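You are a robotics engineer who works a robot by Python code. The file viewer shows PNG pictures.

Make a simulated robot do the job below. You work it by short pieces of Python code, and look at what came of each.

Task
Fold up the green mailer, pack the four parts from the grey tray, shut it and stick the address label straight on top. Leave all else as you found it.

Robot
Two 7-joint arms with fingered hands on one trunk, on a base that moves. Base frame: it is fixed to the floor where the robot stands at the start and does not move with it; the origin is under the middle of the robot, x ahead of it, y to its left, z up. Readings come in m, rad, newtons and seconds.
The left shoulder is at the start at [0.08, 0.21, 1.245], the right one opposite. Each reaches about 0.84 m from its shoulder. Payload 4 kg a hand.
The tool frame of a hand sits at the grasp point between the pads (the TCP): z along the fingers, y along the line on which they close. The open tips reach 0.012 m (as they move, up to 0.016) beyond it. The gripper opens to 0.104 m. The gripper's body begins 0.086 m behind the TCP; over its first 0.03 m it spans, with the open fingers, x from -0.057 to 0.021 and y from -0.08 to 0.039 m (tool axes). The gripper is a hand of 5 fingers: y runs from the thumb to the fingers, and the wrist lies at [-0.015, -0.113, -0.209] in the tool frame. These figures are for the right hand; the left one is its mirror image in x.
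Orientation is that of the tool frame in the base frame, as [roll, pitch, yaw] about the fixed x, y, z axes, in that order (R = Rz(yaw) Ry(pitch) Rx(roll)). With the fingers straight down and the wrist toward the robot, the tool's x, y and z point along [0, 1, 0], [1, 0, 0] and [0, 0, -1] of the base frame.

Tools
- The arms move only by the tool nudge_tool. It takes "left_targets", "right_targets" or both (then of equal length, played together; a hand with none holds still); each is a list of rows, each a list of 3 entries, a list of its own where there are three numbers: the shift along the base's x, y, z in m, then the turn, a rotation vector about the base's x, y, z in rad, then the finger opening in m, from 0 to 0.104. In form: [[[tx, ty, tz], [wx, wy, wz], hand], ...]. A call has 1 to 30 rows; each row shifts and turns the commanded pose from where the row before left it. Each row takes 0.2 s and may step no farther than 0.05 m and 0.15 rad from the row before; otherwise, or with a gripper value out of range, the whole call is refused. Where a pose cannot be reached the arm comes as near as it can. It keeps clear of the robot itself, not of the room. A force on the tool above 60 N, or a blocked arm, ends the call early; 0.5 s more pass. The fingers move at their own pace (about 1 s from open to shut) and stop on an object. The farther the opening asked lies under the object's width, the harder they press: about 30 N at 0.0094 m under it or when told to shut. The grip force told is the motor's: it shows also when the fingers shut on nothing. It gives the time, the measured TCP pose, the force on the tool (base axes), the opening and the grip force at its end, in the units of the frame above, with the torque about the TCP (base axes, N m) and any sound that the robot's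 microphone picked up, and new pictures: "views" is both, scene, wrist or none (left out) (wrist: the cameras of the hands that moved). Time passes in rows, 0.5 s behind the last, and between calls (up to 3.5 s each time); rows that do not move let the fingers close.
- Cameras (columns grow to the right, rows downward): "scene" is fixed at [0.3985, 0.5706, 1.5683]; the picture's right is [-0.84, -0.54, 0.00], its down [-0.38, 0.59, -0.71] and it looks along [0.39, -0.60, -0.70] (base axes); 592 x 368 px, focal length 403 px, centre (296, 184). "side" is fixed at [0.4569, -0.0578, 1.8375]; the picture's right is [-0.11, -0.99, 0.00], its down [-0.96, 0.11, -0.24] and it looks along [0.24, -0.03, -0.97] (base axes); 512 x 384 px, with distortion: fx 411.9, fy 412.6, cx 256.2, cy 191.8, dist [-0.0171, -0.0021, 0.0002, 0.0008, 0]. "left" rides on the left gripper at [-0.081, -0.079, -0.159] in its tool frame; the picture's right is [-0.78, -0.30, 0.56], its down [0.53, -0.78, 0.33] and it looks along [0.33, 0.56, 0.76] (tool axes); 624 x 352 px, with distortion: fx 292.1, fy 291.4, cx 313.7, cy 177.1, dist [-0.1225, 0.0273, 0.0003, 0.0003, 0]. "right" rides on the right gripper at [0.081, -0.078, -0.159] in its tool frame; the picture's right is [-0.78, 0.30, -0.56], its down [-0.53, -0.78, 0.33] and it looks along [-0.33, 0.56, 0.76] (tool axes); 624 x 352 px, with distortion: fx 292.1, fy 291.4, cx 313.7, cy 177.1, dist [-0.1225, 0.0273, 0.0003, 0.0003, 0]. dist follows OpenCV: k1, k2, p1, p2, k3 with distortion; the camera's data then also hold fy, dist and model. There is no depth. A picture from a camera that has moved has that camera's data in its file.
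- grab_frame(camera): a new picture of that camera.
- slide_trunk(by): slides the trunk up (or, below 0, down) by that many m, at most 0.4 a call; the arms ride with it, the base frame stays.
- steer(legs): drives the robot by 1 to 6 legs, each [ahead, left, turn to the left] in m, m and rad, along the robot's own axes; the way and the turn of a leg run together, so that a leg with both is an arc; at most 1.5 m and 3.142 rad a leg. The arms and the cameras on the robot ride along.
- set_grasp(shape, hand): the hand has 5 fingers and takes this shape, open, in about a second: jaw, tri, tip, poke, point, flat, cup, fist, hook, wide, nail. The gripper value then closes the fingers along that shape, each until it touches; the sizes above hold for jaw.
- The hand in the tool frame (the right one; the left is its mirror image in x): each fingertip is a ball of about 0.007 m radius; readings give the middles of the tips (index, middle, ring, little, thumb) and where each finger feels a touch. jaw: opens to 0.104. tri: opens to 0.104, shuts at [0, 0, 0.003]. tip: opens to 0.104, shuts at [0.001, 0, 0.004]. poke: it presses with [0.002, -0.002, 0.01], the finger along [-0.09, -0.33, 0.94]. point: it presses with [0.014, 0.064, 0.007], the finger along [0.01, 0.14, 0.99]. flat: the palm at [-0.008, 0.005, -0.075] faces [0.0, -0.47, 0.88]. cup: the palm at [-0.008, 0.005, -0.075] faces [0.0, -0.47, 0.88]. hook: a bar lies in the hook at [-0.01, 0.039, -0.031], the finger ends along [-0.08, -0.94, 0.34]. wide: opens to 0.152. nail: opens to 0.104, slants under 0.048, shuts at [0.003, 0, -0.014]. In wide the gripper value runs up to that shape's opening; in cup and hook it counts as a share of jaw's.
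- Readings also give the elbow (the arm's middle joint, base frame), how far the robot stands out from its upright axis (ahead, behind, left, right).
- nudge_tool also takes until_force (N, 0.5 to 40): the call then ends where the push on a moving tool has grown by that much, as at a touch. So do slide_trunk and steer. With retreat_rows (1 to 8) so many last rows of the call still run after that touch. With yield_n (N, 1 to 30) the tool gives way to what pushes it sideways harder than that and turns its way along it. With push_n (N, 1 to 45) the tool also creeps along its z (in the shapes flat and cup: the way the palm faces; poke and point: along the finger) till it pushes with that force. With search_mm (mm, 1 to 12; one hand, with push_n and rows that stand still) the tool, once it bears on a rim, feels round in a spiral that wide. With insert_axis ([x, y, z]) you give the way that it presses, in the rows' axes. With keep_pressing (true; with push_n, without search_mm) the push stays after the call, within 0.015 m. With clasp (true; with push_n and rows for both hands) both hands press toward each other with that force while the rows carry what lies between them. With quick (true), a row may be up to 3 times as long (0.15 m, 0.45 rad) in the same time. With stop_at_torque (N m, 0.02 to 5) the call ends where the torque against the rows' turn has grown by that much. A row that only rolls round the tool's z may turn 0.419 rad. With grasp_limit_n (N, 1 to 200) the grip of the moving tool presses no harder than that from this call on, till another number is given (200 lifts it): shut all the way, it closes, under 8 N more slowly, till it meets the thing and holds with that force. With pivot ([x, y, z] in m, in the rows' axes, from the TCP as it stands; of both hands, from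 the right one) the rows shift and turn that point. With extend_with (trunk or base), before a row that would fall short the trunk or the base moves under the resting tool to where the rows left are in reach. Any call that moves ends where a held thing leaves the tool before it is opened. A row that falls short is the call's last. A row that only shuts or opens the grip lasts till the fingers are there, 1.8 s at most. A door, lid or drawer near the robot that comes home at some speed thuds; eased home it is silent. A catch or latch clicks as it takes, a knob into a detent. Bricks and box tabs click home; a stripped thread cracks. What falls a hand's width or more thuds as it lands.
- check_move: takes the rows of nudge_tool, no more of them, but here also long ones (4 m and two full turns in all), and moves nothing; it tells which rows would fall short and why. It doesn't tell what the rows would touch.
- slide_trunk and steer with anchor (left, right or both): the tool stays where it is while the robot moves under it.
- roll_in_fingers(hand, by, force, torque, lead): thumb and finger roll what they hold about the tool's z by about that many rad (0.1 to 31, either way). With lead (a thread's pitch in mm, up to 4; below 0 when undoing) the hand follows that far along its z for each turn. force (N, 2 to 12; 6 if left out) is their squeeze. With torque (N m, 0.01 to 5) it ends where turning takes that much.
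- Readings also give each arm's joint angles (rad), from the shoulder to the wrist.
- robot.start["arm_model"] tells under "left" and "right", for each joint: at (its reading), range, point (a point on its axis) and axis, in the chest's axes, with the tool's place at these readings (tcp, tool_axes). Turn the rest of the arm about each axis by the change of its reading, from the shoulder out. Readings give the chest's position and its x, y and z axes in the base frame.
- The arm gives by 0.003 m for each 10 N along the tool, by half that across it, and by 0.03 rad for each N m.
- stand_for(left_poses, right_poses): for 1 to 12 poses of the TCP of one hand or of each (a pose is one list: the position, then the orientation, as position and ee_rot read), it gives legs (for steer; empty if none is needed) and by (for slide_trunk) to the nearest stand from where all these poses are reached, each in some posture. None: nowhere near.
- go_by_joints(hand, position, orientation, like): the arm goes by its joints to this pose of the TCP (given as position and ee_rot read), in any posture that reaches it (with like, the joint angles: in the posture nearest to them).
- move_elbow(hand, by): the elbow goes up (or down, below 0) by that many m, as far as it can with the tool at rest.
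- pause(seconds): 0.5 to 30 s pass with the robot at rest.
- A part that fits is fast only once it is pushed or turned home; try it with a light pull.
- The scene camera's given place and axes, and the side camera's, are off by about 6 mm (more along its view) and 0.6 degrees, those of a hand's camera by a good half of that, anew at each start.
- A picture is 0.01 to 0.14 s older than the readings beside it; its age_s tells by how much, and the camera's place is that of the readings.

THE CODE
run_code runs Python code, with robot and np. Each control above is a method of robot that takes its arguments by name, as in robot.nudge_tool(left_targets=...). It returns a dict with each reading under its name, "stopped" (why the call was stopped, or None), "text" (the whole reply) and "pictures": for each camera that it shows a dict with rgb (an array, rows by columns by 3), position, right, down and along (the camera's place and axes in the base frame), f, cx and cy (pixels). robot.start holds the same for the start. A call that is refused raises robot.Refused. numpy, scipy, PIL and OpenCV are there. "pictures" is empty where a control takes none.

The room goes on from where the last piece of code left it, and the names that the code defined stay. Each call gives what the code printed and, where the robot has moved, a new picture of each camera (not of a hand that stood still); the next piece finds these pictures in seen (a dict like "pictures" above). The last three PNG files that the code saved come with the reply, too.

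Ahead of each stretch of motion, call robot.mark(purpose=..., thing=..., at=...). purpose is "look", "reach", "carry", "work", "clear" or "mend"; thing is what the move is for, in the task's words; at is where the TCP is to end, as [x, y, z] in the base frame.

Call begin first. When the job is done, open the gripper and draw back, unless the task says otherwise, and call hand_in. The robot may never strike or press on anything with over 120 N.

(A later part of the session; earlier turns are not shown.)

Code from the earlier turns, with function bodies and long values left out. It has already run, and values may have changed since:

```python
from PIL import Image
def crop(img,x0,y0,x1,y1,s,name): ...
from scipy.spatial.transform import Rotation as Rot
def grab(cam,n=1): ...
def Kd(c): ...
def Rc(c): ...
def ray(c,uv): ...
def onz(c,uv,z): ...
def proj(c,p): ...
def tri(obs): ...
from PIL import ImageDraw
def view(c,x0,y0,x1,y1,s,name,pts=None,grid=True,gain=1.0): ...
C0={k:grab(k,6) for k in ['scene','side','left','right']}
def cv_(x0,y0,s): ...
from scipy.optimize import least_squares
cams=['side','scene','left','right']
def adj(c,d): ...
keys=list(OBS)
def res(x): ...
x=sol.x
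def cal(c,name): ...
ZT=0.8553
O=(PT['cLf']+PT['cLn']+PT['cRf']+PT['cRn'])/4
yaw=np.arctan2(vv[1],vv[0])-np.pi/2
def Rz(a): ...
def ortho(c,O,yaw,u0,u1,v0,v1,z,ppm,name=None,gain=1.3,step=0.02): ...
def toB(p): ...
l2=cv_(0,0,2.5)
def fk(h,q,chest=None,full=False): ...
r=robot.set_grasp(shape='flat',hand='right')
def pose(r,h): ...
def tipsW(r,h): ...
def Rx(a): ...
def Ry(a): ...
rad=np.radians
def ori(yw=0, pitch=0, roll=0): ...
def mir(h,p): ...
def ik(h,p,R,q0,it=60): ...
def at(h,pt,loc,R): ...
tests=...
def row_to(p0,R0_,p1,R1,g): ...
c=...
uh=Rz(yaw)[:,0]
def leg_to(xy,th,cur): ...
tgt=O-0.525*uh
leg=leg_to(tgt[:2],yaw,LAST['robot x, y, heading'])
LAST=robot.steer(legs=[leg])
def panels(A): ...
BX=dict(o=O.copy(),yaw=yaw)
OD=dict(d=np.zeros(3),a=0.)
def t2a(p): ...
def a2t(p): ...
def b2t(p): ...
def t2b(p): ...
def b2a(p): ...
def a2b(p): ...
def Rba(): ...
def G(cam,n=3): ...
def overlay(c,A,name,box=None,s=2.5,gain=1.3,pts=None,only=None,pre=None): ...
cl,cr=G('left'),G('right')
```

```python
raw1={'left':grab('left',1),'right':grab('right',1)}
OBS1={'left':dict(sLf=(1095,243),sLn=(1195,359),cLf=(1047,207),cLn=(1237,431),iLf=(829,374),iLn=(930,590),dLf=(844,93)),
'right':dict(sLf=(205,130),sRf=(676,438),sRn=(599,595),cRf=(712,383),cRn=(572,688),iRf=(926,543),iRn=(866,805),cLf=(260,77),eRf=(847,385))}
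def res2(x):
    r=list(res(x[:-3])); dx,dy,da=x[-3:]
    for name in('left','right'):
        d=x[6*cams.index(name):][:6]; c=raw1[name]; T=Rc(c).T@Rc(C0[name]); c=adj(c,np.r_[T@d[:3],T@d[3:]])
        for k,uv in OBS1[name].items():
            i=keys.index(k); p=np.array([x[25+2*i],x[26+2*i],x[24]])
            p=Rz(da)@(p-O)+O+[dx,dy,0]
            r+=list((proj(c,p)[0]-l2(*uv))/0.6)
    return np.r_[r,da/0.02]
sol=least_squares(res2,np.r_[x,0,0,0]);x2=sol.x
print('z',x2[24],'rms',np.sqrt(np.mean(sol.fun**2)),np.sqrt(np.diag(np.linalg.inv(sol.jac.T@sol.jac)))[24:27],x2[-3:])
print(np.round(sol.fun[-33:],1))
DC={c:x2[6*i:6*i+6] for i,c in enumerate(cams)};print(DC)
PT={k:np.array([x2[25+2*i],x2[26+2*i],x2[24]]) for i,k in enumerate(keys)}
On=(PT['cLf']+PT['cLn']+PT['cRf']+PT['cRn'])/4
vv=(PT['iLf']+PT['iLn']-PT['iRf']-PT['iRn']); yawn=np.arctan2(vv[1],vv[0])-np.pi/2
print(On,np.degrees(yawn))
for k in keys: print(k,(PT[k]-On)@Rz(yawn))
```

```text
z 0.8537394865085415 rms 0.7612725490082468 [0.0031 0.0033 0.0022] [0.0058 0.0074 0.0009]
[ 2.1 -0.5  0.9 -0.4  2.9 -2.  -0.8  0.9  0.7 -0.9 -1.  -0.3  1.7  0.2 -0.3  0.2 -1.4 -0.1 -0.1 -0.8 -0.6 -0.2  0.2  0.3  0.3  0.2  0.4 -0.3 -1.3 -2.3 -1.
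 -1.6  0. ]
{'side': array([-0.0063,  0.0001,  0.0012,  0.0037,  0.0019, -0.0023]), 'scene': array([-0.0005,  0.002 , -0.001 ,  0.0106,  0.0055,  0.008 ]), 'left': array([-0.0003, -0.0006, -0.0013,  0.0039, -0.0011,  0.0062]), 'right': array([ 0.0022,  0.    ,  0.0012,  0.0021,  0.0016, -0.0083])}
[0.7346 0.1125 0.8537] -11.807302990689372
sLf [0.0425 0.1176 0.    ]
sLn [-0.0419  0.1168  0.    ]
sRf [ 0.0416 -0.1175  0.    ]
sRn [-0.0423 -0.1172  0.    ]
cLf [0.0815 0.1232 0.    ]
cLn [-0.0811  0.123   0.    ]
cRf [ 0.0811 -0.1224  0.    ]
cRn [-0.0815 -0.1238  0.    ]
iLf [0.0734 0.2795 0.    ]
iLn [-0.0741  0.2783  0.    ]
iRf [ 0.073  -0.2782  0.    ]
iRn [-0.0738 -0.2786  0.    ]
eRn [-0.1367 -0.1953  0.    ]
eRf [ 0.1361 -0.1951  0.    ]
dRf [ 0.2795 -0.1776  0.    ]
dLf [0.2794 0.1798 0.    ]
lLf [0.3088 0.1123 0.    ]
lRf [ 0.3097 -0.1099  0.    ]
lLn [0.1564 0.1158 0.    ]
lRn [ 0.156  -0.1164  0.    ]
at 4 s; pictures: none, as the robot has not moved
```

```python
O=On.copy(); yaw=yawn; ZT=O[2]; BX=dict(o=O.copy(),yaw=yaw); OD=dict(d=np.array([x2[-3],x2[-2],0]),a=x2[-1])
uh=Rz(yaw)[:,0]; vh=Rz(yaw)[:,1]; CC={k:cal(C0[k],k) for k in cams}
FL=dict(index=[0.0111,0.0933,-0.021],middle=[-0.010,0.106,-0.0185],ring=[-0.032,0.0966,-0.024],little=[-0.0552,0.0759,-0.0365],thumb=[0.047,0.054,-0.046])
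from scipy.spatial.transform import Slerp
SHAPE=dict(left='jaw',right='flat'); GAP=dict(left=0.104,right=0.104)
CMD={h:pose(LAST,h) for h in('left','right')}
def cur(h):  # commanded pose in the box frame
    p,R=CMD[h]; return a2b(p),Rba().T@R
def meas(h,r=None):
    p,R=pose(r or LAST,h); return a2b(p),Rba().T@R
def sync(h): CMD[h]=pose(LAST,h)
def spheres(h,shape,g):
    L=[]
    def cap(a,b,r0,r1,tag):
        a=np.array(a,float);b=np.array(b,float);n=max(2,int(np.linalg.norm(a-b)/0.005)+1)
        for t in np.linspace(0,1,n): L.append((*(a+(b-a)*t),r0+(r1-r0)*t,tag))
    MC=[(0.011,0.022,-0.068),(-0.010,0.026,-0.068),(-0.030,0.022,-0.070),(-0.048,0.014,-0.074)]
    if shape=='flat':
        for k,m,t in zip(['index','middle','ring','little'],MC,range(4)): cap(FL[k],m,0.007,0.010,t)
        cap(FL['thumb'],(0.032,0.005,-0.072),0.009,0.010,4); cap((0.032,0.005,-0.072),(0.010,-0.04,-0.095),0.012,0.015,4)
    else:
        y=0.007+g/2
        for (x_,z_),m,t in zip([(0.006,0.004),(-0.011,0.004),(-0.028,0),(-0.043,-0.016)],MC,range(4)):
            tip=np.array([x_,y,z_]); pip=np.array([(x_+m[0])/2,0.034+0.028*g/0.104,z_-0.037])
            if shape=='tip' and t>0: tip=np.array([x_,0.0,-0.02]); pip=np.array([x_,0.032,-0.035])
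            cap(tip,pip,0.007,0.009,t); cap(pip,m,0.009,0.010,t)
        tm=(0.002,-0.036-0.018*g/0.104,-0.045)
        cap((0,-y-0.001,0.003),tm,0.008,0.010,4); cap(tm,(0.004,-0.04,-0.09),0.012,0.015,4)
    for x_ in(0.008,-0.01,-0.028,-0.045): cap((x_,0.022,-0.076),(x_*0.7-0.005,-0.045,-0.112),0.013,0.02,5)
    cap((-0.015,-0.052,-0.128),(-0.015,-0.09,-0.178),0.036,0.036,6)
    L.append((-0.015,-0.113,-0.209,0.055,6)); L.append((0.085,-0.085,-0.168,0.022,7)); cap((0.02,-0.08,-0.165),(0.08,-0.085,-0.168),0.009,0.009,7)
    L=np.array(L); L[:,:3]=mir(h,L[:,:3]); return L
TAG=['index','middle','ring','little','thumb','palm','wrist','cam']
def world(h,p,R,g,shape=None):
    L=spheres(h,shape or SHAPE[h],g); L[:,:3]=L[:,:3]@R.T+p; return L
def dpoly(P_,X):
    c=P_.mean(0); n=np.cross(P_[1]-P_[0],P_[2]-P_[1]); n/=np.linalg.norm(n)
    dn=(X-c)@n; ins=np.ones(len(X),bool); de=np.full(len(X),9.)
    for i in range(len(P_)):
        a,b=P_[i],P_[(i+1)%len(P_)]; e=b-a; m=np.cross(n,e); m*=np.sign(m@(c-a))
        ins&=((X-a)@m>=-1e-9); t=np.clip((X-a)@e/(e@e),0,1); de=np.minimum(de,np.linalg.norm(X-a-t[:,None]*e,axis=1))
    return np.where(ins,np.abs(dn),de)
def dbox(X,lo,hi):
    d=np.maximum(np.maximum(np.array(lo)-X,X-np.array(hi)),0); return np.linalg.norm(d,axis=1)
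def clear(L,A=None,pre=None,thr=0.012):
    out={}
    X=toB(b2t(L[:,:3]))
    D={'table':dbox(X,(-0.143,-0.78,-0.04),(0.455,0.5,-0.003)),'printer':dbox(X,(0.005,-0.49,0),(0.16,-0.355,0.073)),
       'sheet':dpoly(np.array([[0.168,-0.2,0],[0.175,-0.625,0],[0.30,-0.625,0.27],[0.293,-0.2,0.27]]),X)}
    if A is not None:
        for n,P_ in panels(A).items():
            if n.startswith('slot'): continue
            D[n]=dpoly(pre(P_) if pre else P_,L[:,:3])
    for n,d in D.items():
        d=d-L[:,3]; i=d.argmin()
        if d[i]<thr: out[n]='%s %.0f'%(TAG[int(L[i,4])],d[i]*1000)
    return out
def hh(L1,L2):
    d=np.linalg.norm(L1[:,None,:3]-L2[None,:,:3],axis=2)-L1[:,None,3]-L2[None,:,3]; i,j=np.unravel_index(d.argmin(),d.shape)
    return '%s-%s %.0f'%(TAG[int(L1[i,4])],TAG[int(L2[j,4])],d[i,j]*1000)
def path(h,way,step=0.03,rot=0.12,n=None,start=None,smooth=True):
    # way: [(p,R[,gap]),...] in the box frame -> evenly timed poses, corners rounded
    p0,Ra=start[:2] if start else cur(h); W=[(p0,Ra,start[2] if start and len(start)>2 else GAP[h])]
    for w in way: W.append((np.array(w[0],float),w[1],w[2] if len(w)>2 else W[-1][2]))
    c=[max(np.linalg.norm(b[0]-a[0])/step,Rot.from_matrix(b[1]@a[1].T).magnitude()/rot,abs(b[2]-a[2])/0.02,1e-3) for a,b in zip(W,W[1:])]
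    s=np.r_[0,np.cumsum(c)]; n=n or int(np.ceil(s[-1]-1e-6)); sl=Slerp(s,Rot.from_matrix([w[1] for w in W])); P_=np.array([w[0] for w in W]); g=[w[2] for w in W]
    ts=np.minimum(np.linspace(0,s[-1],n+1)[1:],s[-1]); f=lambda t:np.array([np.interp(t,s,P_[:,k]) for k in range(3)])
    out=[]
    for i,t in enumerate(ts):
        dt=s[-1]/n; p=(f(t-dt)+2*f(t)+f(t+dt))/4 if smooth and i<n-1 else f(t)
        out.append((p,sl(t).as_matrix(),float(np.interp(t,s,g))))
    return out
def mkrows(h,poses):
    p,R=CMD[h]; rows=[]
    for q,Q,g in poses:
        q=b2a(q); Q=Rba()@Q; rows.append(row_to(p,R,q,Q,min(max(g,0),0.104))); p,R=q,Q
    return rows,(p,R)
def pad(L,R):
    n=max(len(L or[]),len(R or[])); f=lambda P_:P_+[P_[-1]]*(n-len(P_)) if P_ else None
    return f(L),f(R)
def chk(L=None,R=None,A=None,every=1,pre=None,thr=0.012,reach=True):
    L,R=pad(L,R); n=len(L or R)
    for i in sorted(set(list(range(0,n,every))+[n-1])):
        W={h:world(h,*(P_[i] if P_ else(*cur(h),GAP[h]))) for h,P_ in(('left',L),('right',R))}
        Ai=A(i) if callable(A) else A
        print(i,'L',clear(W['left'],Ai,pre,thr),'R',clear(W['right'],Ai,pre,thr),hh(W['left'],W['right']))
    if reach:
        kw={h+'_targets':mkrows(h,P_[::max(1,(n+29)//30)][:30])[0] for h,P_ in(('left',L),('right',R)) if P_}
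        print([t[:420] for t in robot.check_move(**kw)['text'].split('\n') if 'fingertips at' not in t])
def report(r=None,hands=('left','right')):
    r=r or LAST
    print('t',r['clock'],'stopped',r['stopped'],{k:v for k,v in r.items() if any(w in k for w in('sound','touch','heard','mean'))})
    for h in hands:
        p,R=meas(h,r); pc,Rc_=cur(h)
        print(' ',h,'p',np.round(p*1000,1),'err',np.round((p-pc)*1000,1),'%.1fdeg'%np.degrees(Rot.from_matrix(R@Rc_.T).magnitude()),'F',np.round(Rba().T@np.array(r[h+'_contact_force']),1),'gap',r[h+'_finger_gap'],'grip',r[h+'_finger_force'],'elbow z %.2f'%(r[h+'_elbow'][2]-ZT))
def tipsB(h,r=None): return a2b(tipsW(r or LAST,h))
def go(L=None,R=None,quiet=False,**kw):
    global LAST
    L,R=pad(L,R); n=len(L or R)
    k=(n+29)//30; m=(n+k-1)//k
    for i in range(0,n,m):
        a={};end={}
        for h,P_ in(('left',L),('right',R)):
            if P_: a[h+'_targets'],end[h]=mkrows(h,P_[i:i+m]); GAP[h]=P_[i:i+m][-1][2]
        LAST=robot.nudge_tool(**a,**kw)
        for h in end: CMD[h]=end[h]
        if LAST['stopped'] or 'push_n' in kw or 'yield_n' in kw:
            for h in end: sync(h)
            if LAST['stopped']: break
    if not quiet: report()
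    return LAST
def mark(purpose,thing,p): robot.mark(purpose=purpose,thing=thing,at=[float(v) for v in b2a(p)])
print(cur('left'),cur('right'))
RL=ori(-30)
Lp=path('left',[([-0.04,0.12,0.12],ori(-18),0.07),([0.01,0.03,0.055],RL,0.045),([0.01,0.03,0.028],RL,0.045)])
RF=ori(50)
Rp=path('right',[(at('right',[-0.20,-0.09,0.10],FL['middle'],ori(35)),ori(35)),(at('right',[-0.265,-0.06,0.05],FL['middle'],RF),RF)],n=len(Lp))
chk(Lp,Rp,{})
```

```text
(array([-0.1155,  0.2551,  0.1749]), array([[-0.0014,  1.    , -0.0016],
       [ 1.    ,  0.0014, -0.002 ],
       [-0.002 , -0.0016, -1.    ]])) (array([-0.0602, -0.1252,  0.1359]), array([[-0.0024,  1.    , -0.0006],
       [ 1.    ,  0.0024,  0.001 ],
       [ 0.001 , -0.0006, -1.    ]]))
0 L {} R {} cam-cam 160
1 L {} R {} cam-cam 152
2 L {} R {} cam-cam 153
3 L {} R {} cam-cam 163
4 L {} R {} cam-thumb 179
5 L {} R {} cam-thumb 169
6 L {} R {} cam-thumb 168
7 L {} R {} cam-index 174
8 L {} R {} cam-middle 174
9 L {} R {} cam-middle 183
10 L {} R {} cam-ring 190
["right hand would fall short: row 7, 8, 9 (row 7: the arm would meet the robot's body; short by 0.02 m and 0.052 rad; another posture of the arm reaches the last pose; with extend_with the robot looks for a place from which the rows are in reach)"]
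at 4 s; pictures: scene, side
```

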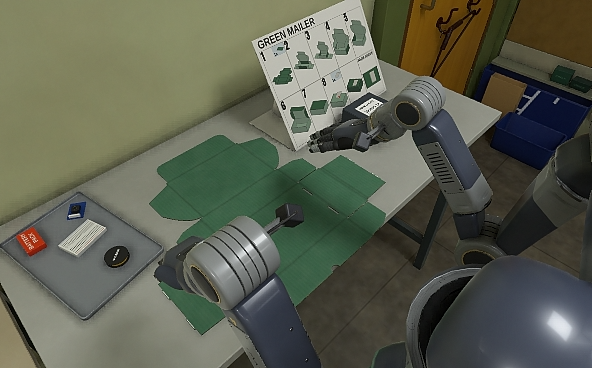

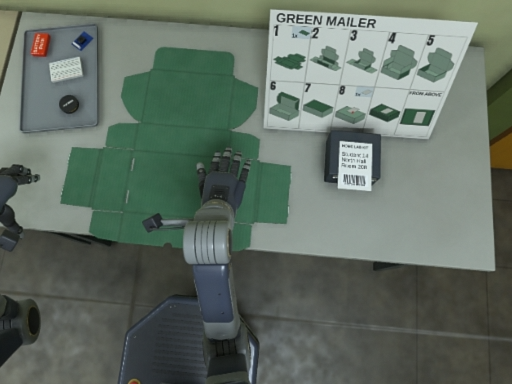

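```python
def reach(h,poses):
    st=max(1,(len(poses)+29)//30); P_=poses[::-1][::st][::-1]
    t=robot.check_move(**{h+'_targets':mkrows(h,P_)[0]})['text'].split('\n')
    return [x[:260] for x in t if 'fingertips at' not in x]
def arcF(th,r,off=0.010):  # ball centre behind the front wall at angle th
    a=rad(th); return np.array([-0.079-r*np.cos(a)-off*np.sin(a),0,-0.0015+r*np.sin(a)-off*np.cos(a)])
for yw in(30,50,65):
  for v in(-0.06,-0.09):
    for dz in(0,-0.045):
      RF=ori(yw); sh=np.array([-0.105,v,dz])
      way=[(at('right',[-0.20,v-0.03,0.10+dz],FL['middle'],ori(yw*.7)),ori(yw*.7)),(at('right',[-0.28,v-0.02,0.0+dz],FL['middle'],RF),RF)]
      way+=[(at('right',arcF(t,0.06)+sh,FL['middle'],RF),RF) for t in(-15,0,30,60,90,120)]
      print(yw,v,dz,reach('right',path('right',way)))
```

```text
30 -0.06 0 ["right hand would fall short: row 7, 8, 9, 10 (row 7: the arm would meet the robot's body; short by 0.031 m and 0.052 rad; another posture of the arm reaches the last pose; with extend_with the robot looks for a place from which the rows are in reach)"]
30 -0.06 -0.045 ['every row is in reach']
30 -0.09 0 ["right hand would fall short: row 6, 7, 8, 9, 10 (row 6: the arm would meet the robot's body; short by 0.01 m and 0.017 rad; another posture of the arm reaches the last pose; with extend_with the robot looks for a place from which the rows are in reach)"]
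30 -0.09 -0.045 ['every row is in reach']
50 -0.06 0 ["right hand would fall short: row 7, 8, 9 (row 7: the arm would meet the robot's body; short by 0.024 m and 0.052 rad; another posture of the arm reaches the last pose; with extend_with the robot looks for a place from which the rows are in reach)"]
50 -0.06 -0.045 ['every row is in reach']
50 -0.09 0 ["right hand would fall short: row 7, 8, 9 (row 7: the arm would meet the robot's body; short by 0.022 m and 0.052 rad; another posture of the arm reaches the last pose; with extend_with the robot looks for a place from which the rows are in reach)"]
50 -0.09 -0.045 ['every row is in reach']
65 -0.06 0 ['every row is in reach']
65 -0.06 -0.045 ['every row is in reach']
65 -0.09 0 ['every row is in reach']
65 -0.09 -0.045 ['every row is in reach']
at 4 s; pictures: scene, side
```

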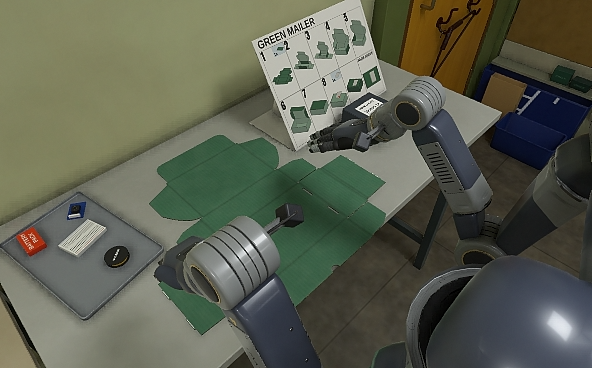

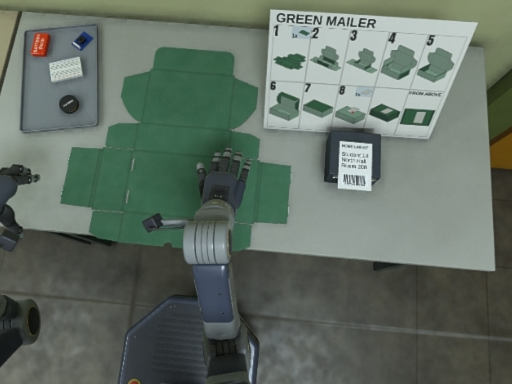

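```python
mark('reach','green mailer',[0.01,0.03,0.014])
LAST=robot.slide_trunk(by=0.045); sync('left'); sync('right'); report()
RL=ori(-30); RF=ori(28)
Lp=path('left',[([-0.04,0.11,0.13],ori(-20),0.06),([0.01,0.03,0.06],RL,0.045),([0.01,0.03,0.028],RL,0.045)])
Rp=path('right',[(at('right',[-0.19,-0.10,0.13],FL['middle'],ori(22)),ori(22)),(at('right',[-0.285,-0.065,0.03],FL['middle'],RF),RF)],n=len(Lp))
chk(Lp,Rp,{},every=3)
```

```text
t 4.8 stopped None {}
  left p [-116.1  255.   221. ] err [0. 0. 0.] 0.0deg F [ 0.5 -0.7  0.9] gap 0.1035 grip 0.1 elbow z 0.15
  right p [ -60.  -124.9  178.6] err [0. 0. 0.] 0.0deg F [ 0.  0. -1.] gap 0.0 grip 0.0 elbow z 0.15
0 L {} R {} cam-cam 158
3 L {} R {} cam-cam 155
6 L {} R {} cam-thumb 169
9 L {} R {} cam-middle 199
11 L {} R {} cam-middle 223
["right hand would fall short: row 6, 7, 8 (row 6: the arm would meet the robot's body; short by 0.005 m and 0.0 rad; another posture of the arm reaches the last pose; with extend_with the robot looks for a place from which the rows are in reach)"]
at 5 s; pictures: scene, right, left, side
```

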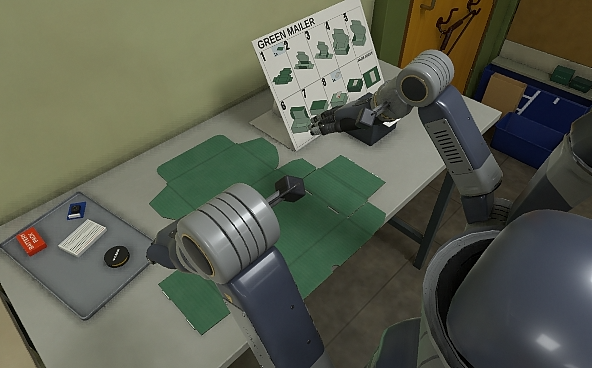

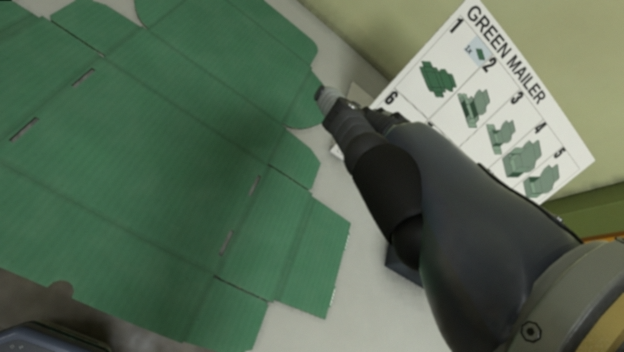

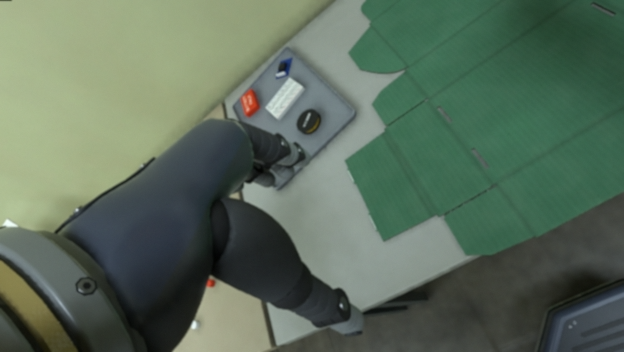

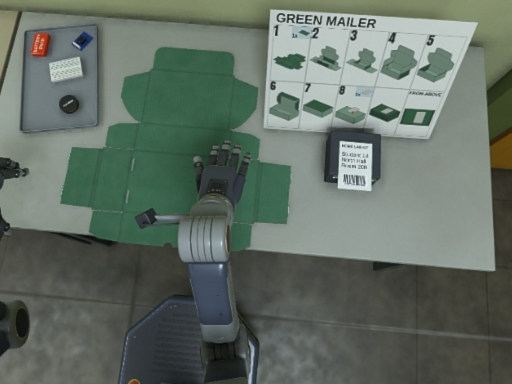

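```python
Rp=path('right',[(at('right',[-0.17,-0.10,0.05],FL['middle'],ori(25)),ori(25)),(at('right',[-0.235,-0.07,-0.005],FL['middle'],RF),RF),(at('right',[-0.24,-0.06,-0.045],FL['middle'],RF),RF)],n=len(Lp))
chk(Lp,Rp,{},every=2,reach=False)
ok=reach('right',Rp)+reach('left',Lp); print(ok)
if all('every' in o for o in ok):
    go(Lp,Rp)
    r=go(L=path('left',[([0.01,0.03,0.002],RL)],step=0.004,smooth=False),until_force=5)
    print(r['text']); print(tipsB('left'))
```

```text
0 L {} R {} cam-cam 162
2 L {} R {} cam-cam 152
4 L {} R {} cam-cam 174
6 L {} R {} cam-thumb 211
8 L {} R {} thumb-middle 219
10 L {} R {} thumb-middle 238
11 L {} R {} thumb-middle 242
['every row is in reach', 'every row is in reach']
t 8.3 stopped None {}
  left p [ 8.6 30.2 28.4] err [-1.4  0.2  0.4] 0.2deg F [-0.5 -0.4 -0.7] gap 0.0457 grip 0.1 elbow z 0.15
  right p [-337.5 -101.4  -62.3] err [ 0.8 -0.4  1.2] 0.2deg F [ 0.2 -0.4  0.5] gap 0.0 grip 0.0 elbow z 0.27
t 10.2 stopped stopped in row 7 (left hand): the force on the tool changed by as much as was asked; the commanded pose now lies on the row's line, as far along as the tool got {}
  left p [10.1 29.2 11.5] err [0. 0. 0.] 0.0deg F [0.6 0.  0.5] gap 0.0458 grip 0.1 elbow z 0.15
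  right p [-337.2 -101.4  -62.3] err [ 1.1 -0.5  1.2] 0.3deg F [0.5 0.4 0.1] gap 0.0 grip 0.1 elbow z 0.27
clock: 10.2
left_position: [0.7562, 0.1464, 0.8652]
left_ee_rot: [3.139, 0.002, 0.844]
left_contact_force: [0.6, -0.1, 0.5]
left_torque: [0.0, 0.04, 0.02]
left_finger_gap: 0.0458
left_finger_force: 0.1
left_shape: jaw
left_fingertips: [[-0.0066, 0.0303, 0.0034], [0.0108, 0.0303, 0.0043], [0.0274, 0.0298, 0.0001], [0.0417, 0.0323, -0.0119], [0.0001, -0.0301, 0.0027]]
left_joint angles: [0.08, 0.407, -0.527, 1.379, 0.258, -1.084, -0.089]
left_elbow: [0.449, 0.4138, 1.0071]
right_position: [0.3896, 0.0893, 0.7914]
right_ee_rot: [-3.14, -0.004, 1.853]
right_contact_force: [0.6, 0.3, 0.1]
right_torque: [-0.02, -0.02, -0.03]
right_finger_gap: 0.0
right_finger_force: 0.1
right_shape: flat
right_fingertips: [[0.0111, 0.0933, -0.021], [-0.0099, 0.1061, -0.0185], [-0.0319, 0.0966, -0.024], [-0.0552, 0.0759, -0.0365], [0.0406, 0.0563, -0.0469]]
right_joint angles: [-0.29, -0.902, -0.147, 1.993, -0.059, -0.456, -0.098]
right_elbow: [0.0156, -0.0202, 1.1193]
left joints allow a turn about the tool's z of: [1.745, -2.269]
trunk travel left (down, up): [-0.664, 0.176]
robot x, y, heading: [0.2259, 0.2285, -0.205]
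stands out: [0.607, 0.27, 0.291, 0.347]
chest position: [0.2263, 0.2275, 1.2889]
chest axes: [[0.9792, -0.2029, -0.0014], [0.2029, 0.9792, 0.0002], [0.0013, -0.0005, 1.0]]
stopped in row 7 (left hand): the force on the tool changed by as much as was asked; the commanded pose now lies on the row's line, as far along as the tool got
[[ 0.0331  0.0083  0.0082]
 [ 0.0417  0.0234  0.0072]
 [ 0.0496  0.0381  0.0114]
 [ 0.0588  0.0493  0.0234]
 [-0.016   0.0443  0.0087]]
at 10 s; pictures: scene, right, left, side
```

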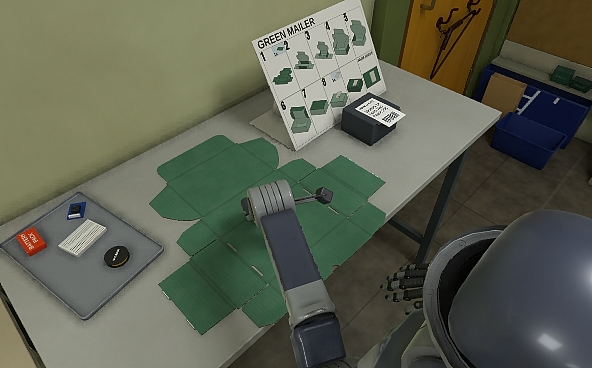

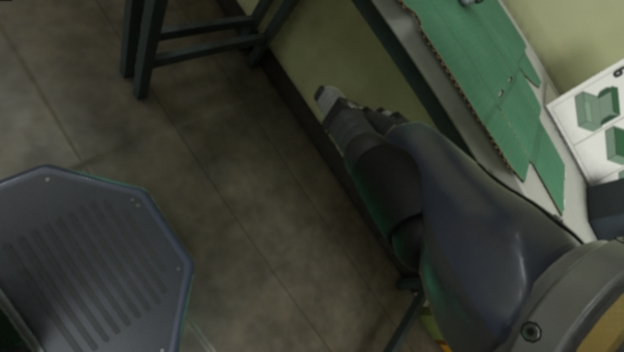

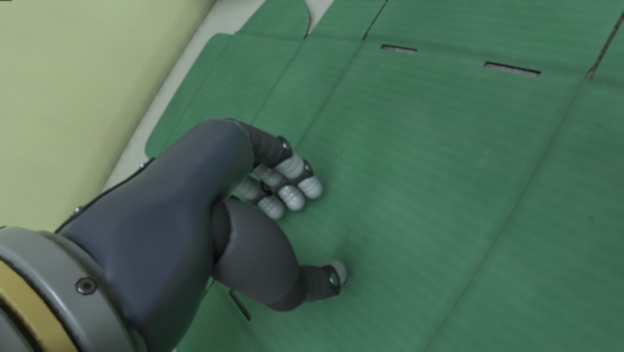

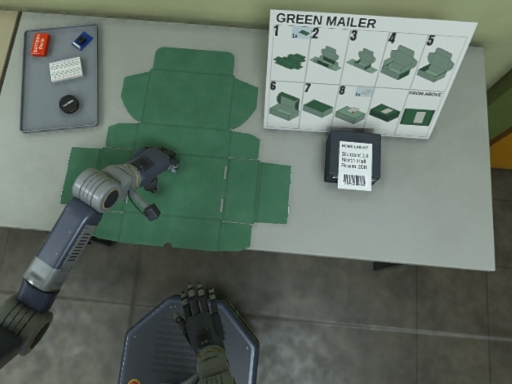

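```python
cr=G('right',4); view(cr,380,0,600,230,6,'a.png',gain=1.6)
p,R=cur('left')
mark('work','green mailer',p+[-0.105,0,0])
Lp=[(p,RL,0.045)]*3+path('left',[(p+[-0.105,0,0],RL)],step=0.015)+[(p+[-0.105,0,0],RL,0.045)]
r=go(L=Lp,push_n=7,keep_pressing=True); print(r['text'][-500:]); print(tipsB('left'))
cd=G('side'); ortho(cd,O,yaw,-0.3,0.3,-0.32,0.32,ZT,2000,'b.png')
```

```text
t 12.9 stopped None {'left_touch': [None, None, None, None, [-0.0033, -0.0365, 0.0125]]}
  left p [-93.5  30.2  11.3] err [0. 0. 0.] 0.0deg F [ 2.6 -0.9  5.4] gap 0.047 grip 0.1 elbow z 0.14
  right p [-337.8 -101.4  -62.2] err [ 0.5 -0.5  1.3] 0.2deg F [-1.  -0.  -0.3] gap 0.0 grip 0.1 elbow z 0.27
24], [-0.0552, 0.0759, -0.0365], [0.0406, 0.0563, -0.0469]]
right_joint angles: [-0.29, -0.902, -0.147, 1.993, -0.059, -0.454, -0.098]
right_elbow: [0.0156, -0.0202, 1.1193]
left joints allow a turn about the tool's z of: [3.316, -1.745]
trunk travel left (down, up): [-0.664, 0.176]
robot x, y, heading: [0.2259, 0.2285, -0.205]
stands out: [0.503, 0.27, 0.281, 0.347]
chest position: [0.2255, 0.2276, 1.289]
chest axes: [[0.9792, -0.2029, -0.0007], [0.2029, 0.9792, 0.0003], [0.0007, -0.0004, 1.0]]
[[-0.0706  0.0093  0.0079]
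 [-0.0636  0.0256  0.0069]
 [-0.0541  0.0381  0.0116]
 [-0.0447  0.0501  0.0233]
 [-0.1212  0.0457  0.0084]]
at 13 s; pictures: scene, left, side, a.png, b.png
```

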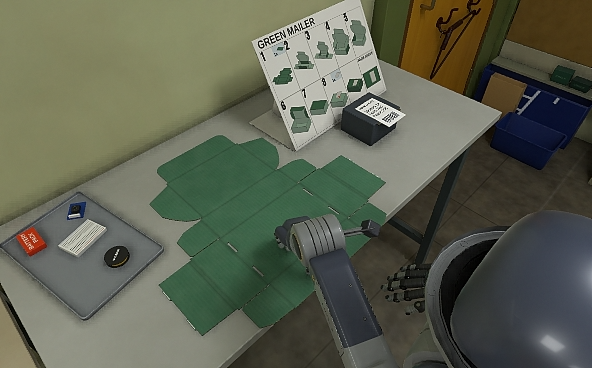

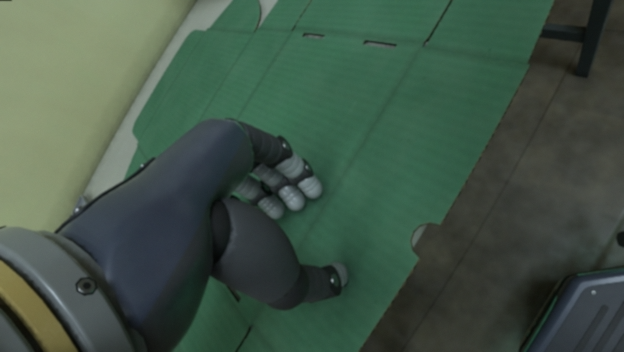

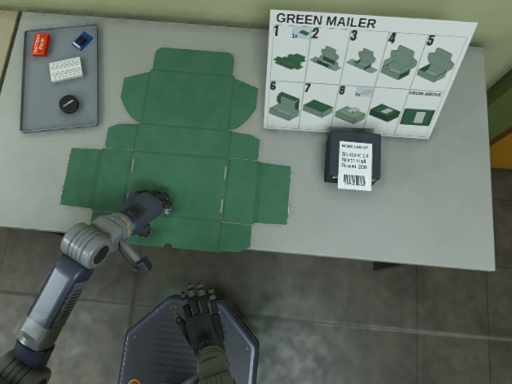

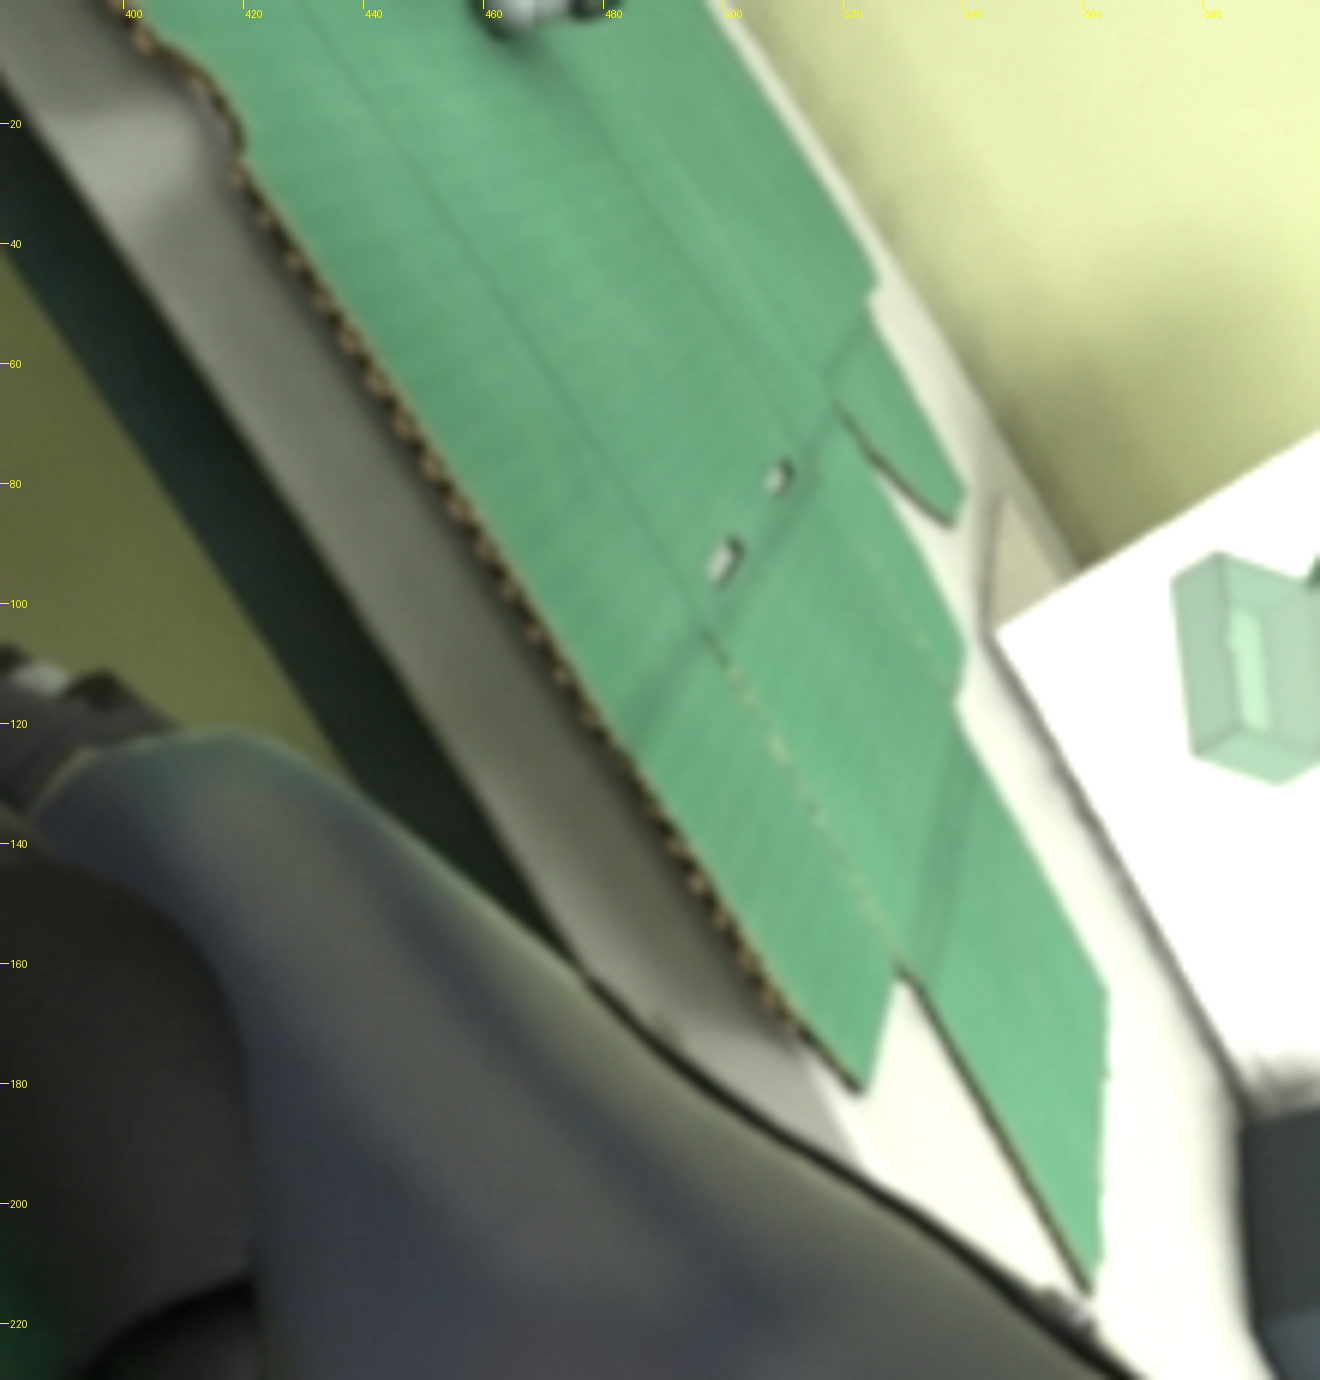

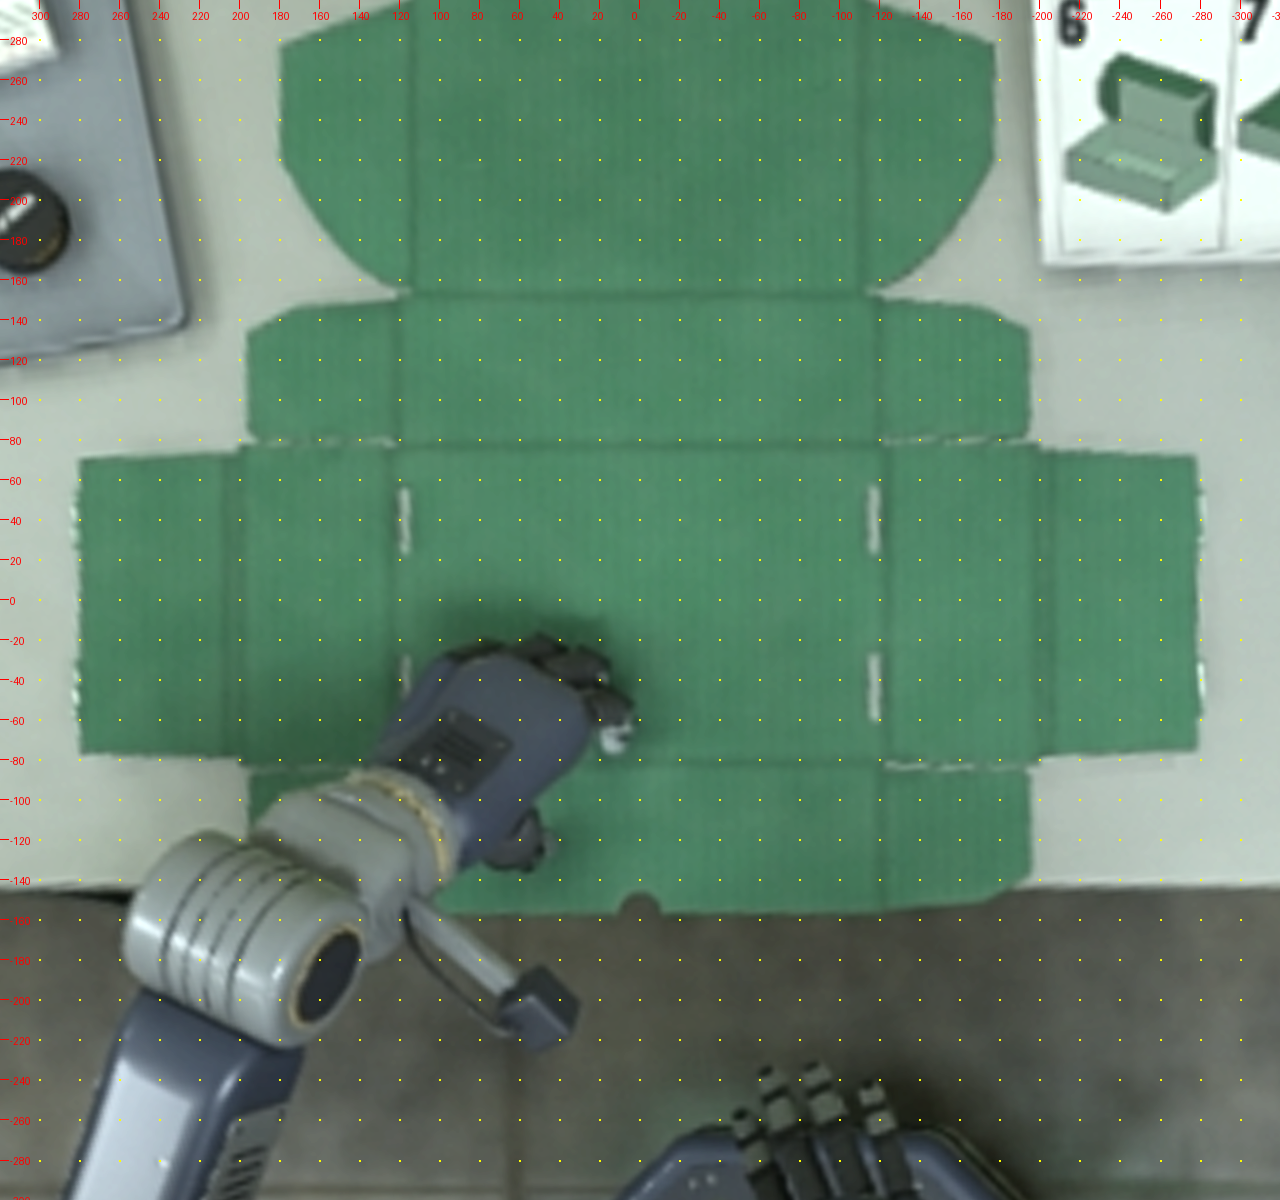

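```python
BX['o']=O+Rz(yaw)@[-0.0018,0.0003,0]
cl,cr=G('left',4),G('right',4)
edge=np.array([O+Rz(yaw)@[-0.143,v,z] for v in np.arange(-0.34,0.1,0.02) for z in(-0.003,-0.028)])
overlay(cr,{},'a.png',(340,0,600,250),5,1.6,pts=edge,only=['F','base','eFr','Sr','Ir'])
view(cl,220,120,380,320,7,'b.png',gain=1.5,pts=a2t(tipsW(LAST,'left')))
ortho(cd,O,yaw,-0.19,-0.10,-0.30,-0.10,ZT-0.002,7000,'c.png',step=0.01)
```

```text
at 13 s; pictures: a.png, b.png, c.png
```

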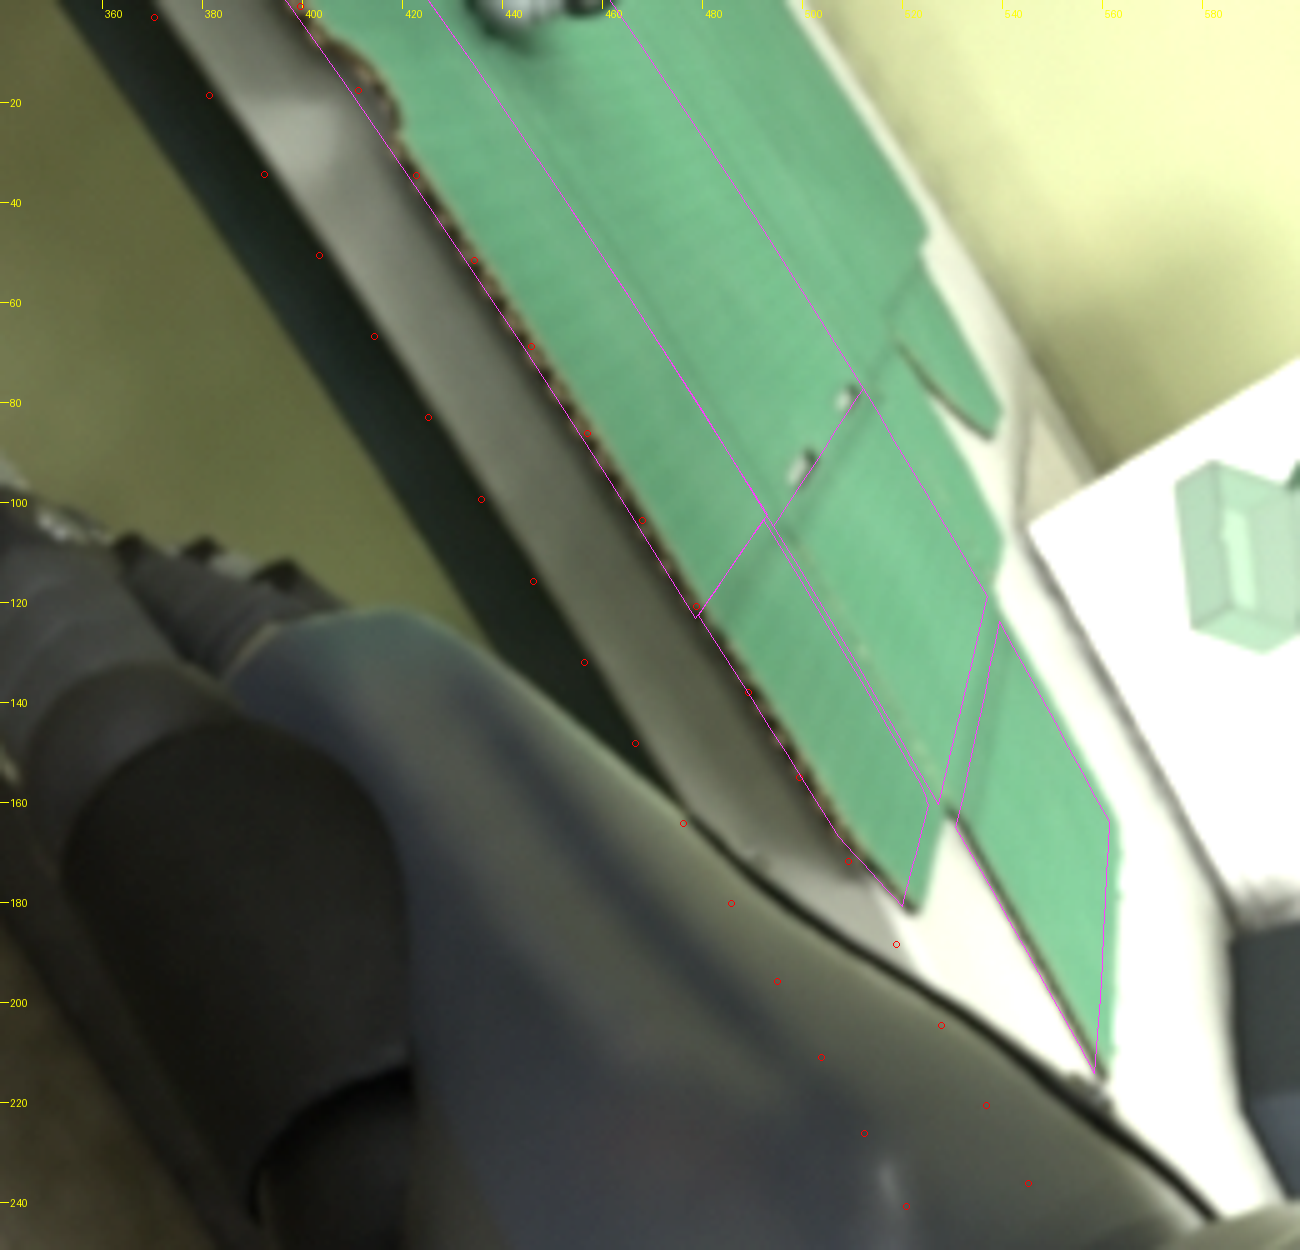

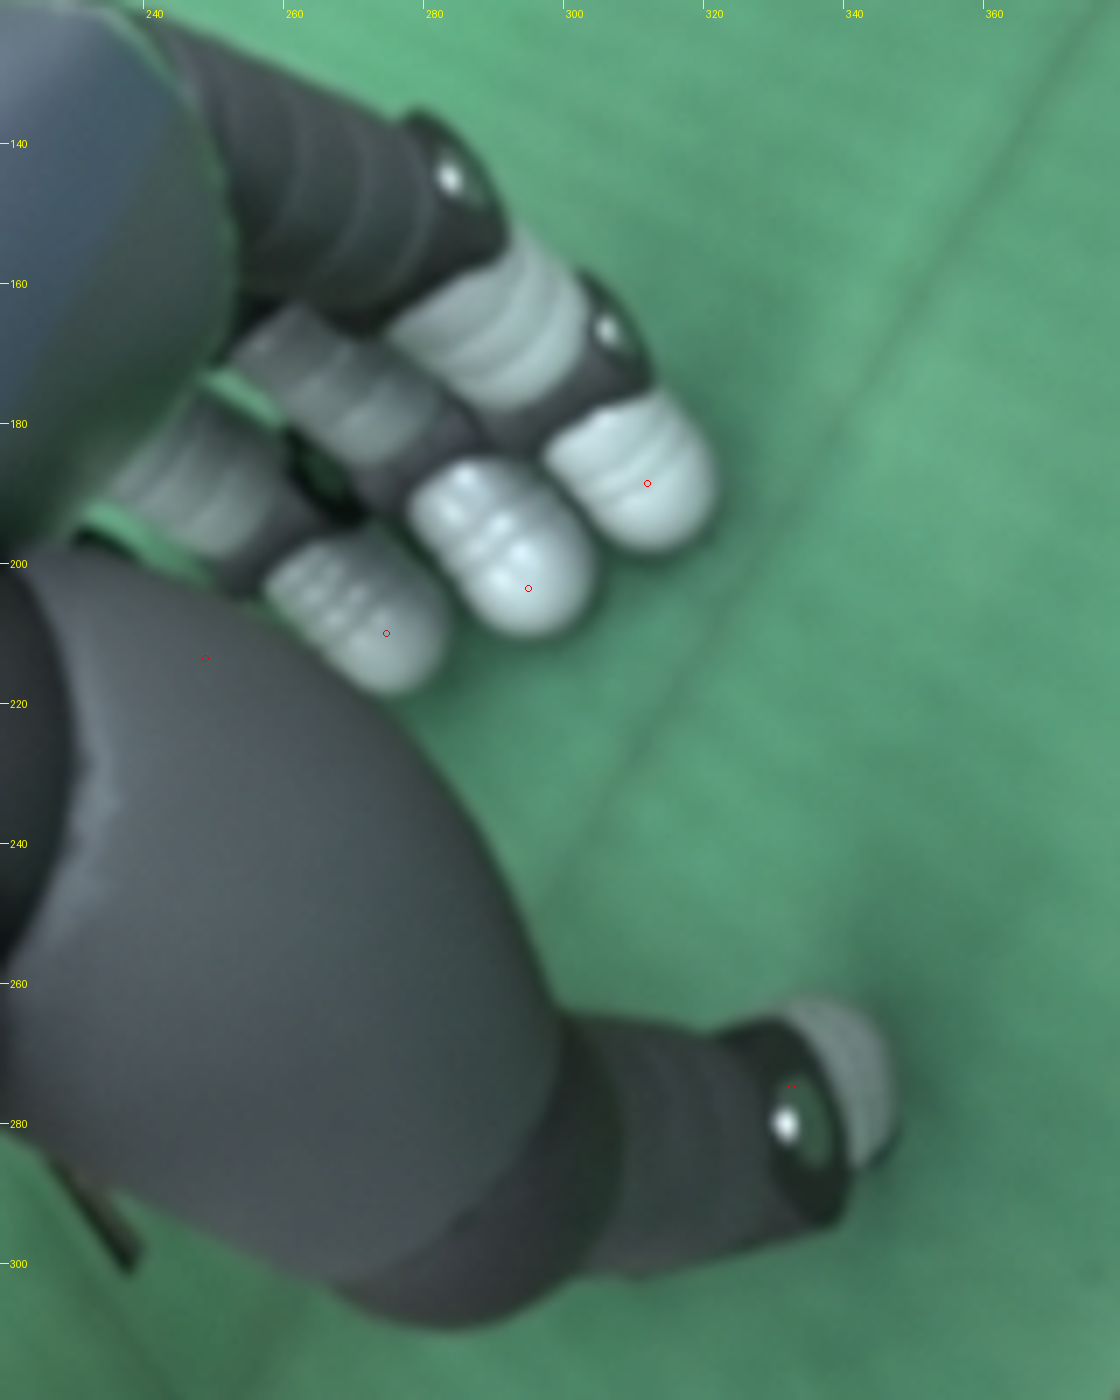

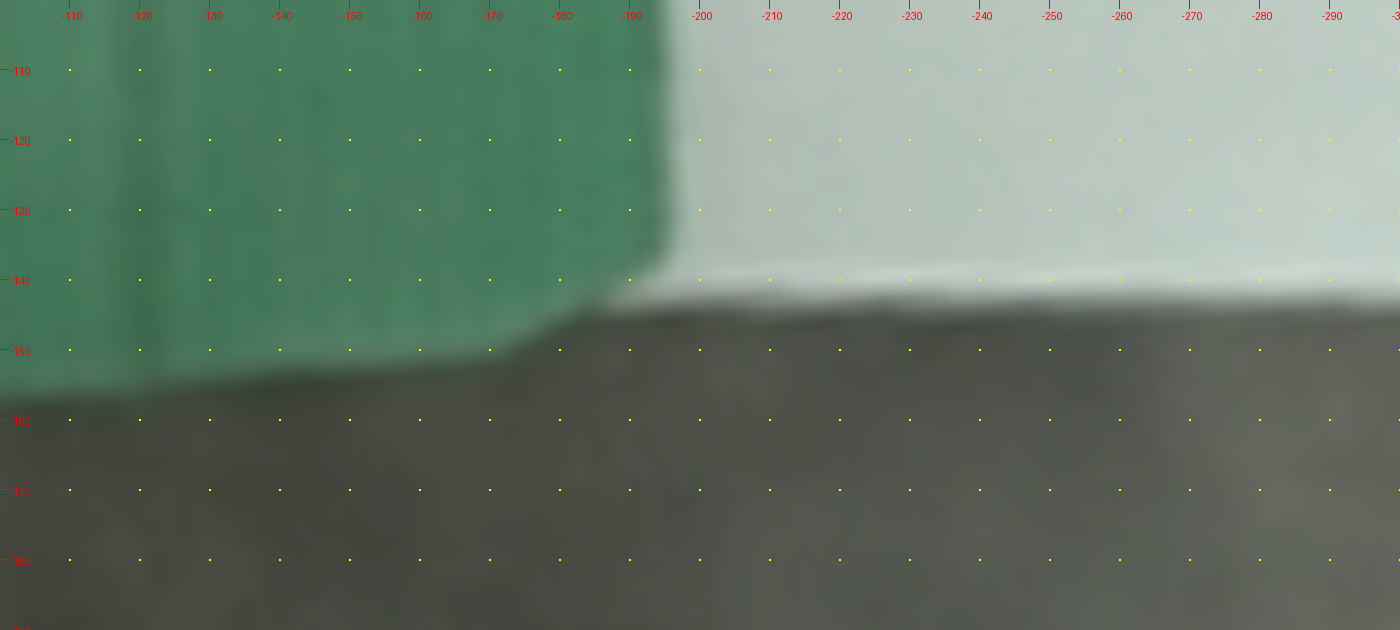

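```python
BX['o'][2]=ZT-0.001
p,R=cur('left'); print(p)
mark('reach','green mailer',[0.015,0.03,0.0125])
Lp=path('left',[(p+[0.012,0,0.014],RL),([0.005,0.03,0.026],RL),([0.015,0.03,0.0135],RL)],step=0.02,smooth=False)
Rp=path('right',[(at('right',[-0.175,-0.055,-0.028],FL['middle'],RF),RF),(at('right',[-0.1525,-0.055,-0.016],FL['middle'],RF),RF)],n=len(Lp))
go(Lp,Rp)
p,R=cur('left'); mark('work','green mailer',p)
go(L=[(p,RL,0.045)]*4,push_n=9,keep_pressing=True)
print(tipsB('right'))
arc=[(at('right',[-0.1525,-0.055,0.006],FL['middle'],RF),RF)]+[(at('right',arcF(t,r_,0.009)+[0,-0.055,0],FL['middle'],RF),RF) for t,r_ in((25,0.064),(40,0.060),(55,0.058),(70,0.058),(85,0.058),(100,0.058),(110,0.058),(120,0.058))]
Rp=path('right',arc,step=0.012)
chk(None,Rp,None,every=3); print(clear(world('left',*cur('left'),0.045),dict(F=120)))
cr=G('right',2); overlay(cr,{},'a.png',(250,0,624,300),4,1.6,only=['F','base'])
```

```text
[-0.0917  0.0299  0.0123]
t 14.6 stopped None {'left_touch': [None, None, None, None, [-0.004, -0.0359, 0.0121]], 'right_touch': [None, None, [-0.0355, 0.0966, -0.0332], None, None]}
  left p [13.6 31.6 12. ] err [-1.4  1.6 -1.5] 0.1deg F [-0.2  0.2  3.1] gap 0.0461 grip 0.0 elbow z 0.15
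  right p [-251.3  -96.1  -34.6] err [-0.5 -0.1 -0.1] 0.2deg F [ 0.7 -1.1 -0.9] gap 0.0 grip 0.0 elbow z 0.20
t 15.9 stopped None {'left_mean force': [-1.23, 0.47, 7.92], 'left_touch': [[-0.0099, 0.0317, 0.0112], None, None, None, [-0.0036, -0.0347, 0.0118]], 'right_mean force': [-0.09, -0.19, -0.29], 'right_touch': [None, None, [-0.0343, 0.0975, -0.0332], None, None]}
  left p [13.6 31.3 11.9] err [0. 0. 0.] 0.0deg F [-2.1 -0.6  7.7] gap 0.0462 grip 0.0 elbow z 0.16
  right p [-251.5  -96.   -34.9] err [-0.7 -0.1 -0.4] 0.2deg F [ 0.5  0.2 -0.5] gap 0.0 grip 0.1 elbow z 0.20
[[-0.1743 -0.0426 -0.0139]
 [-0.1531 -0.0551 -0.0164]
 [-0.1507 -0.0792 -0.0121]
 [-0.1586 -0.1093  0.0014]
 [-0.2207 -0.0339  0.0121]]
0 L {'table': 'middle 3'} R {'table': 'ring 3'} thumb-middle 157
3 L {'table': 'middle 3'} R {} cam-middle 136
6 L {'table': 'middle 3'} R {} cam-thumb 107
9 L {'table': 'middle 3'} R {} cam-thumb 82
11 L {'table': 'middle 3'} R {} cam-thumb 76
['every row is in reach']
{'table': 'middle 3', 'base': 'middle 1', 'F': 'thumb 3'}
at 16 s; pictures: scene, right, left, side, a.png
```

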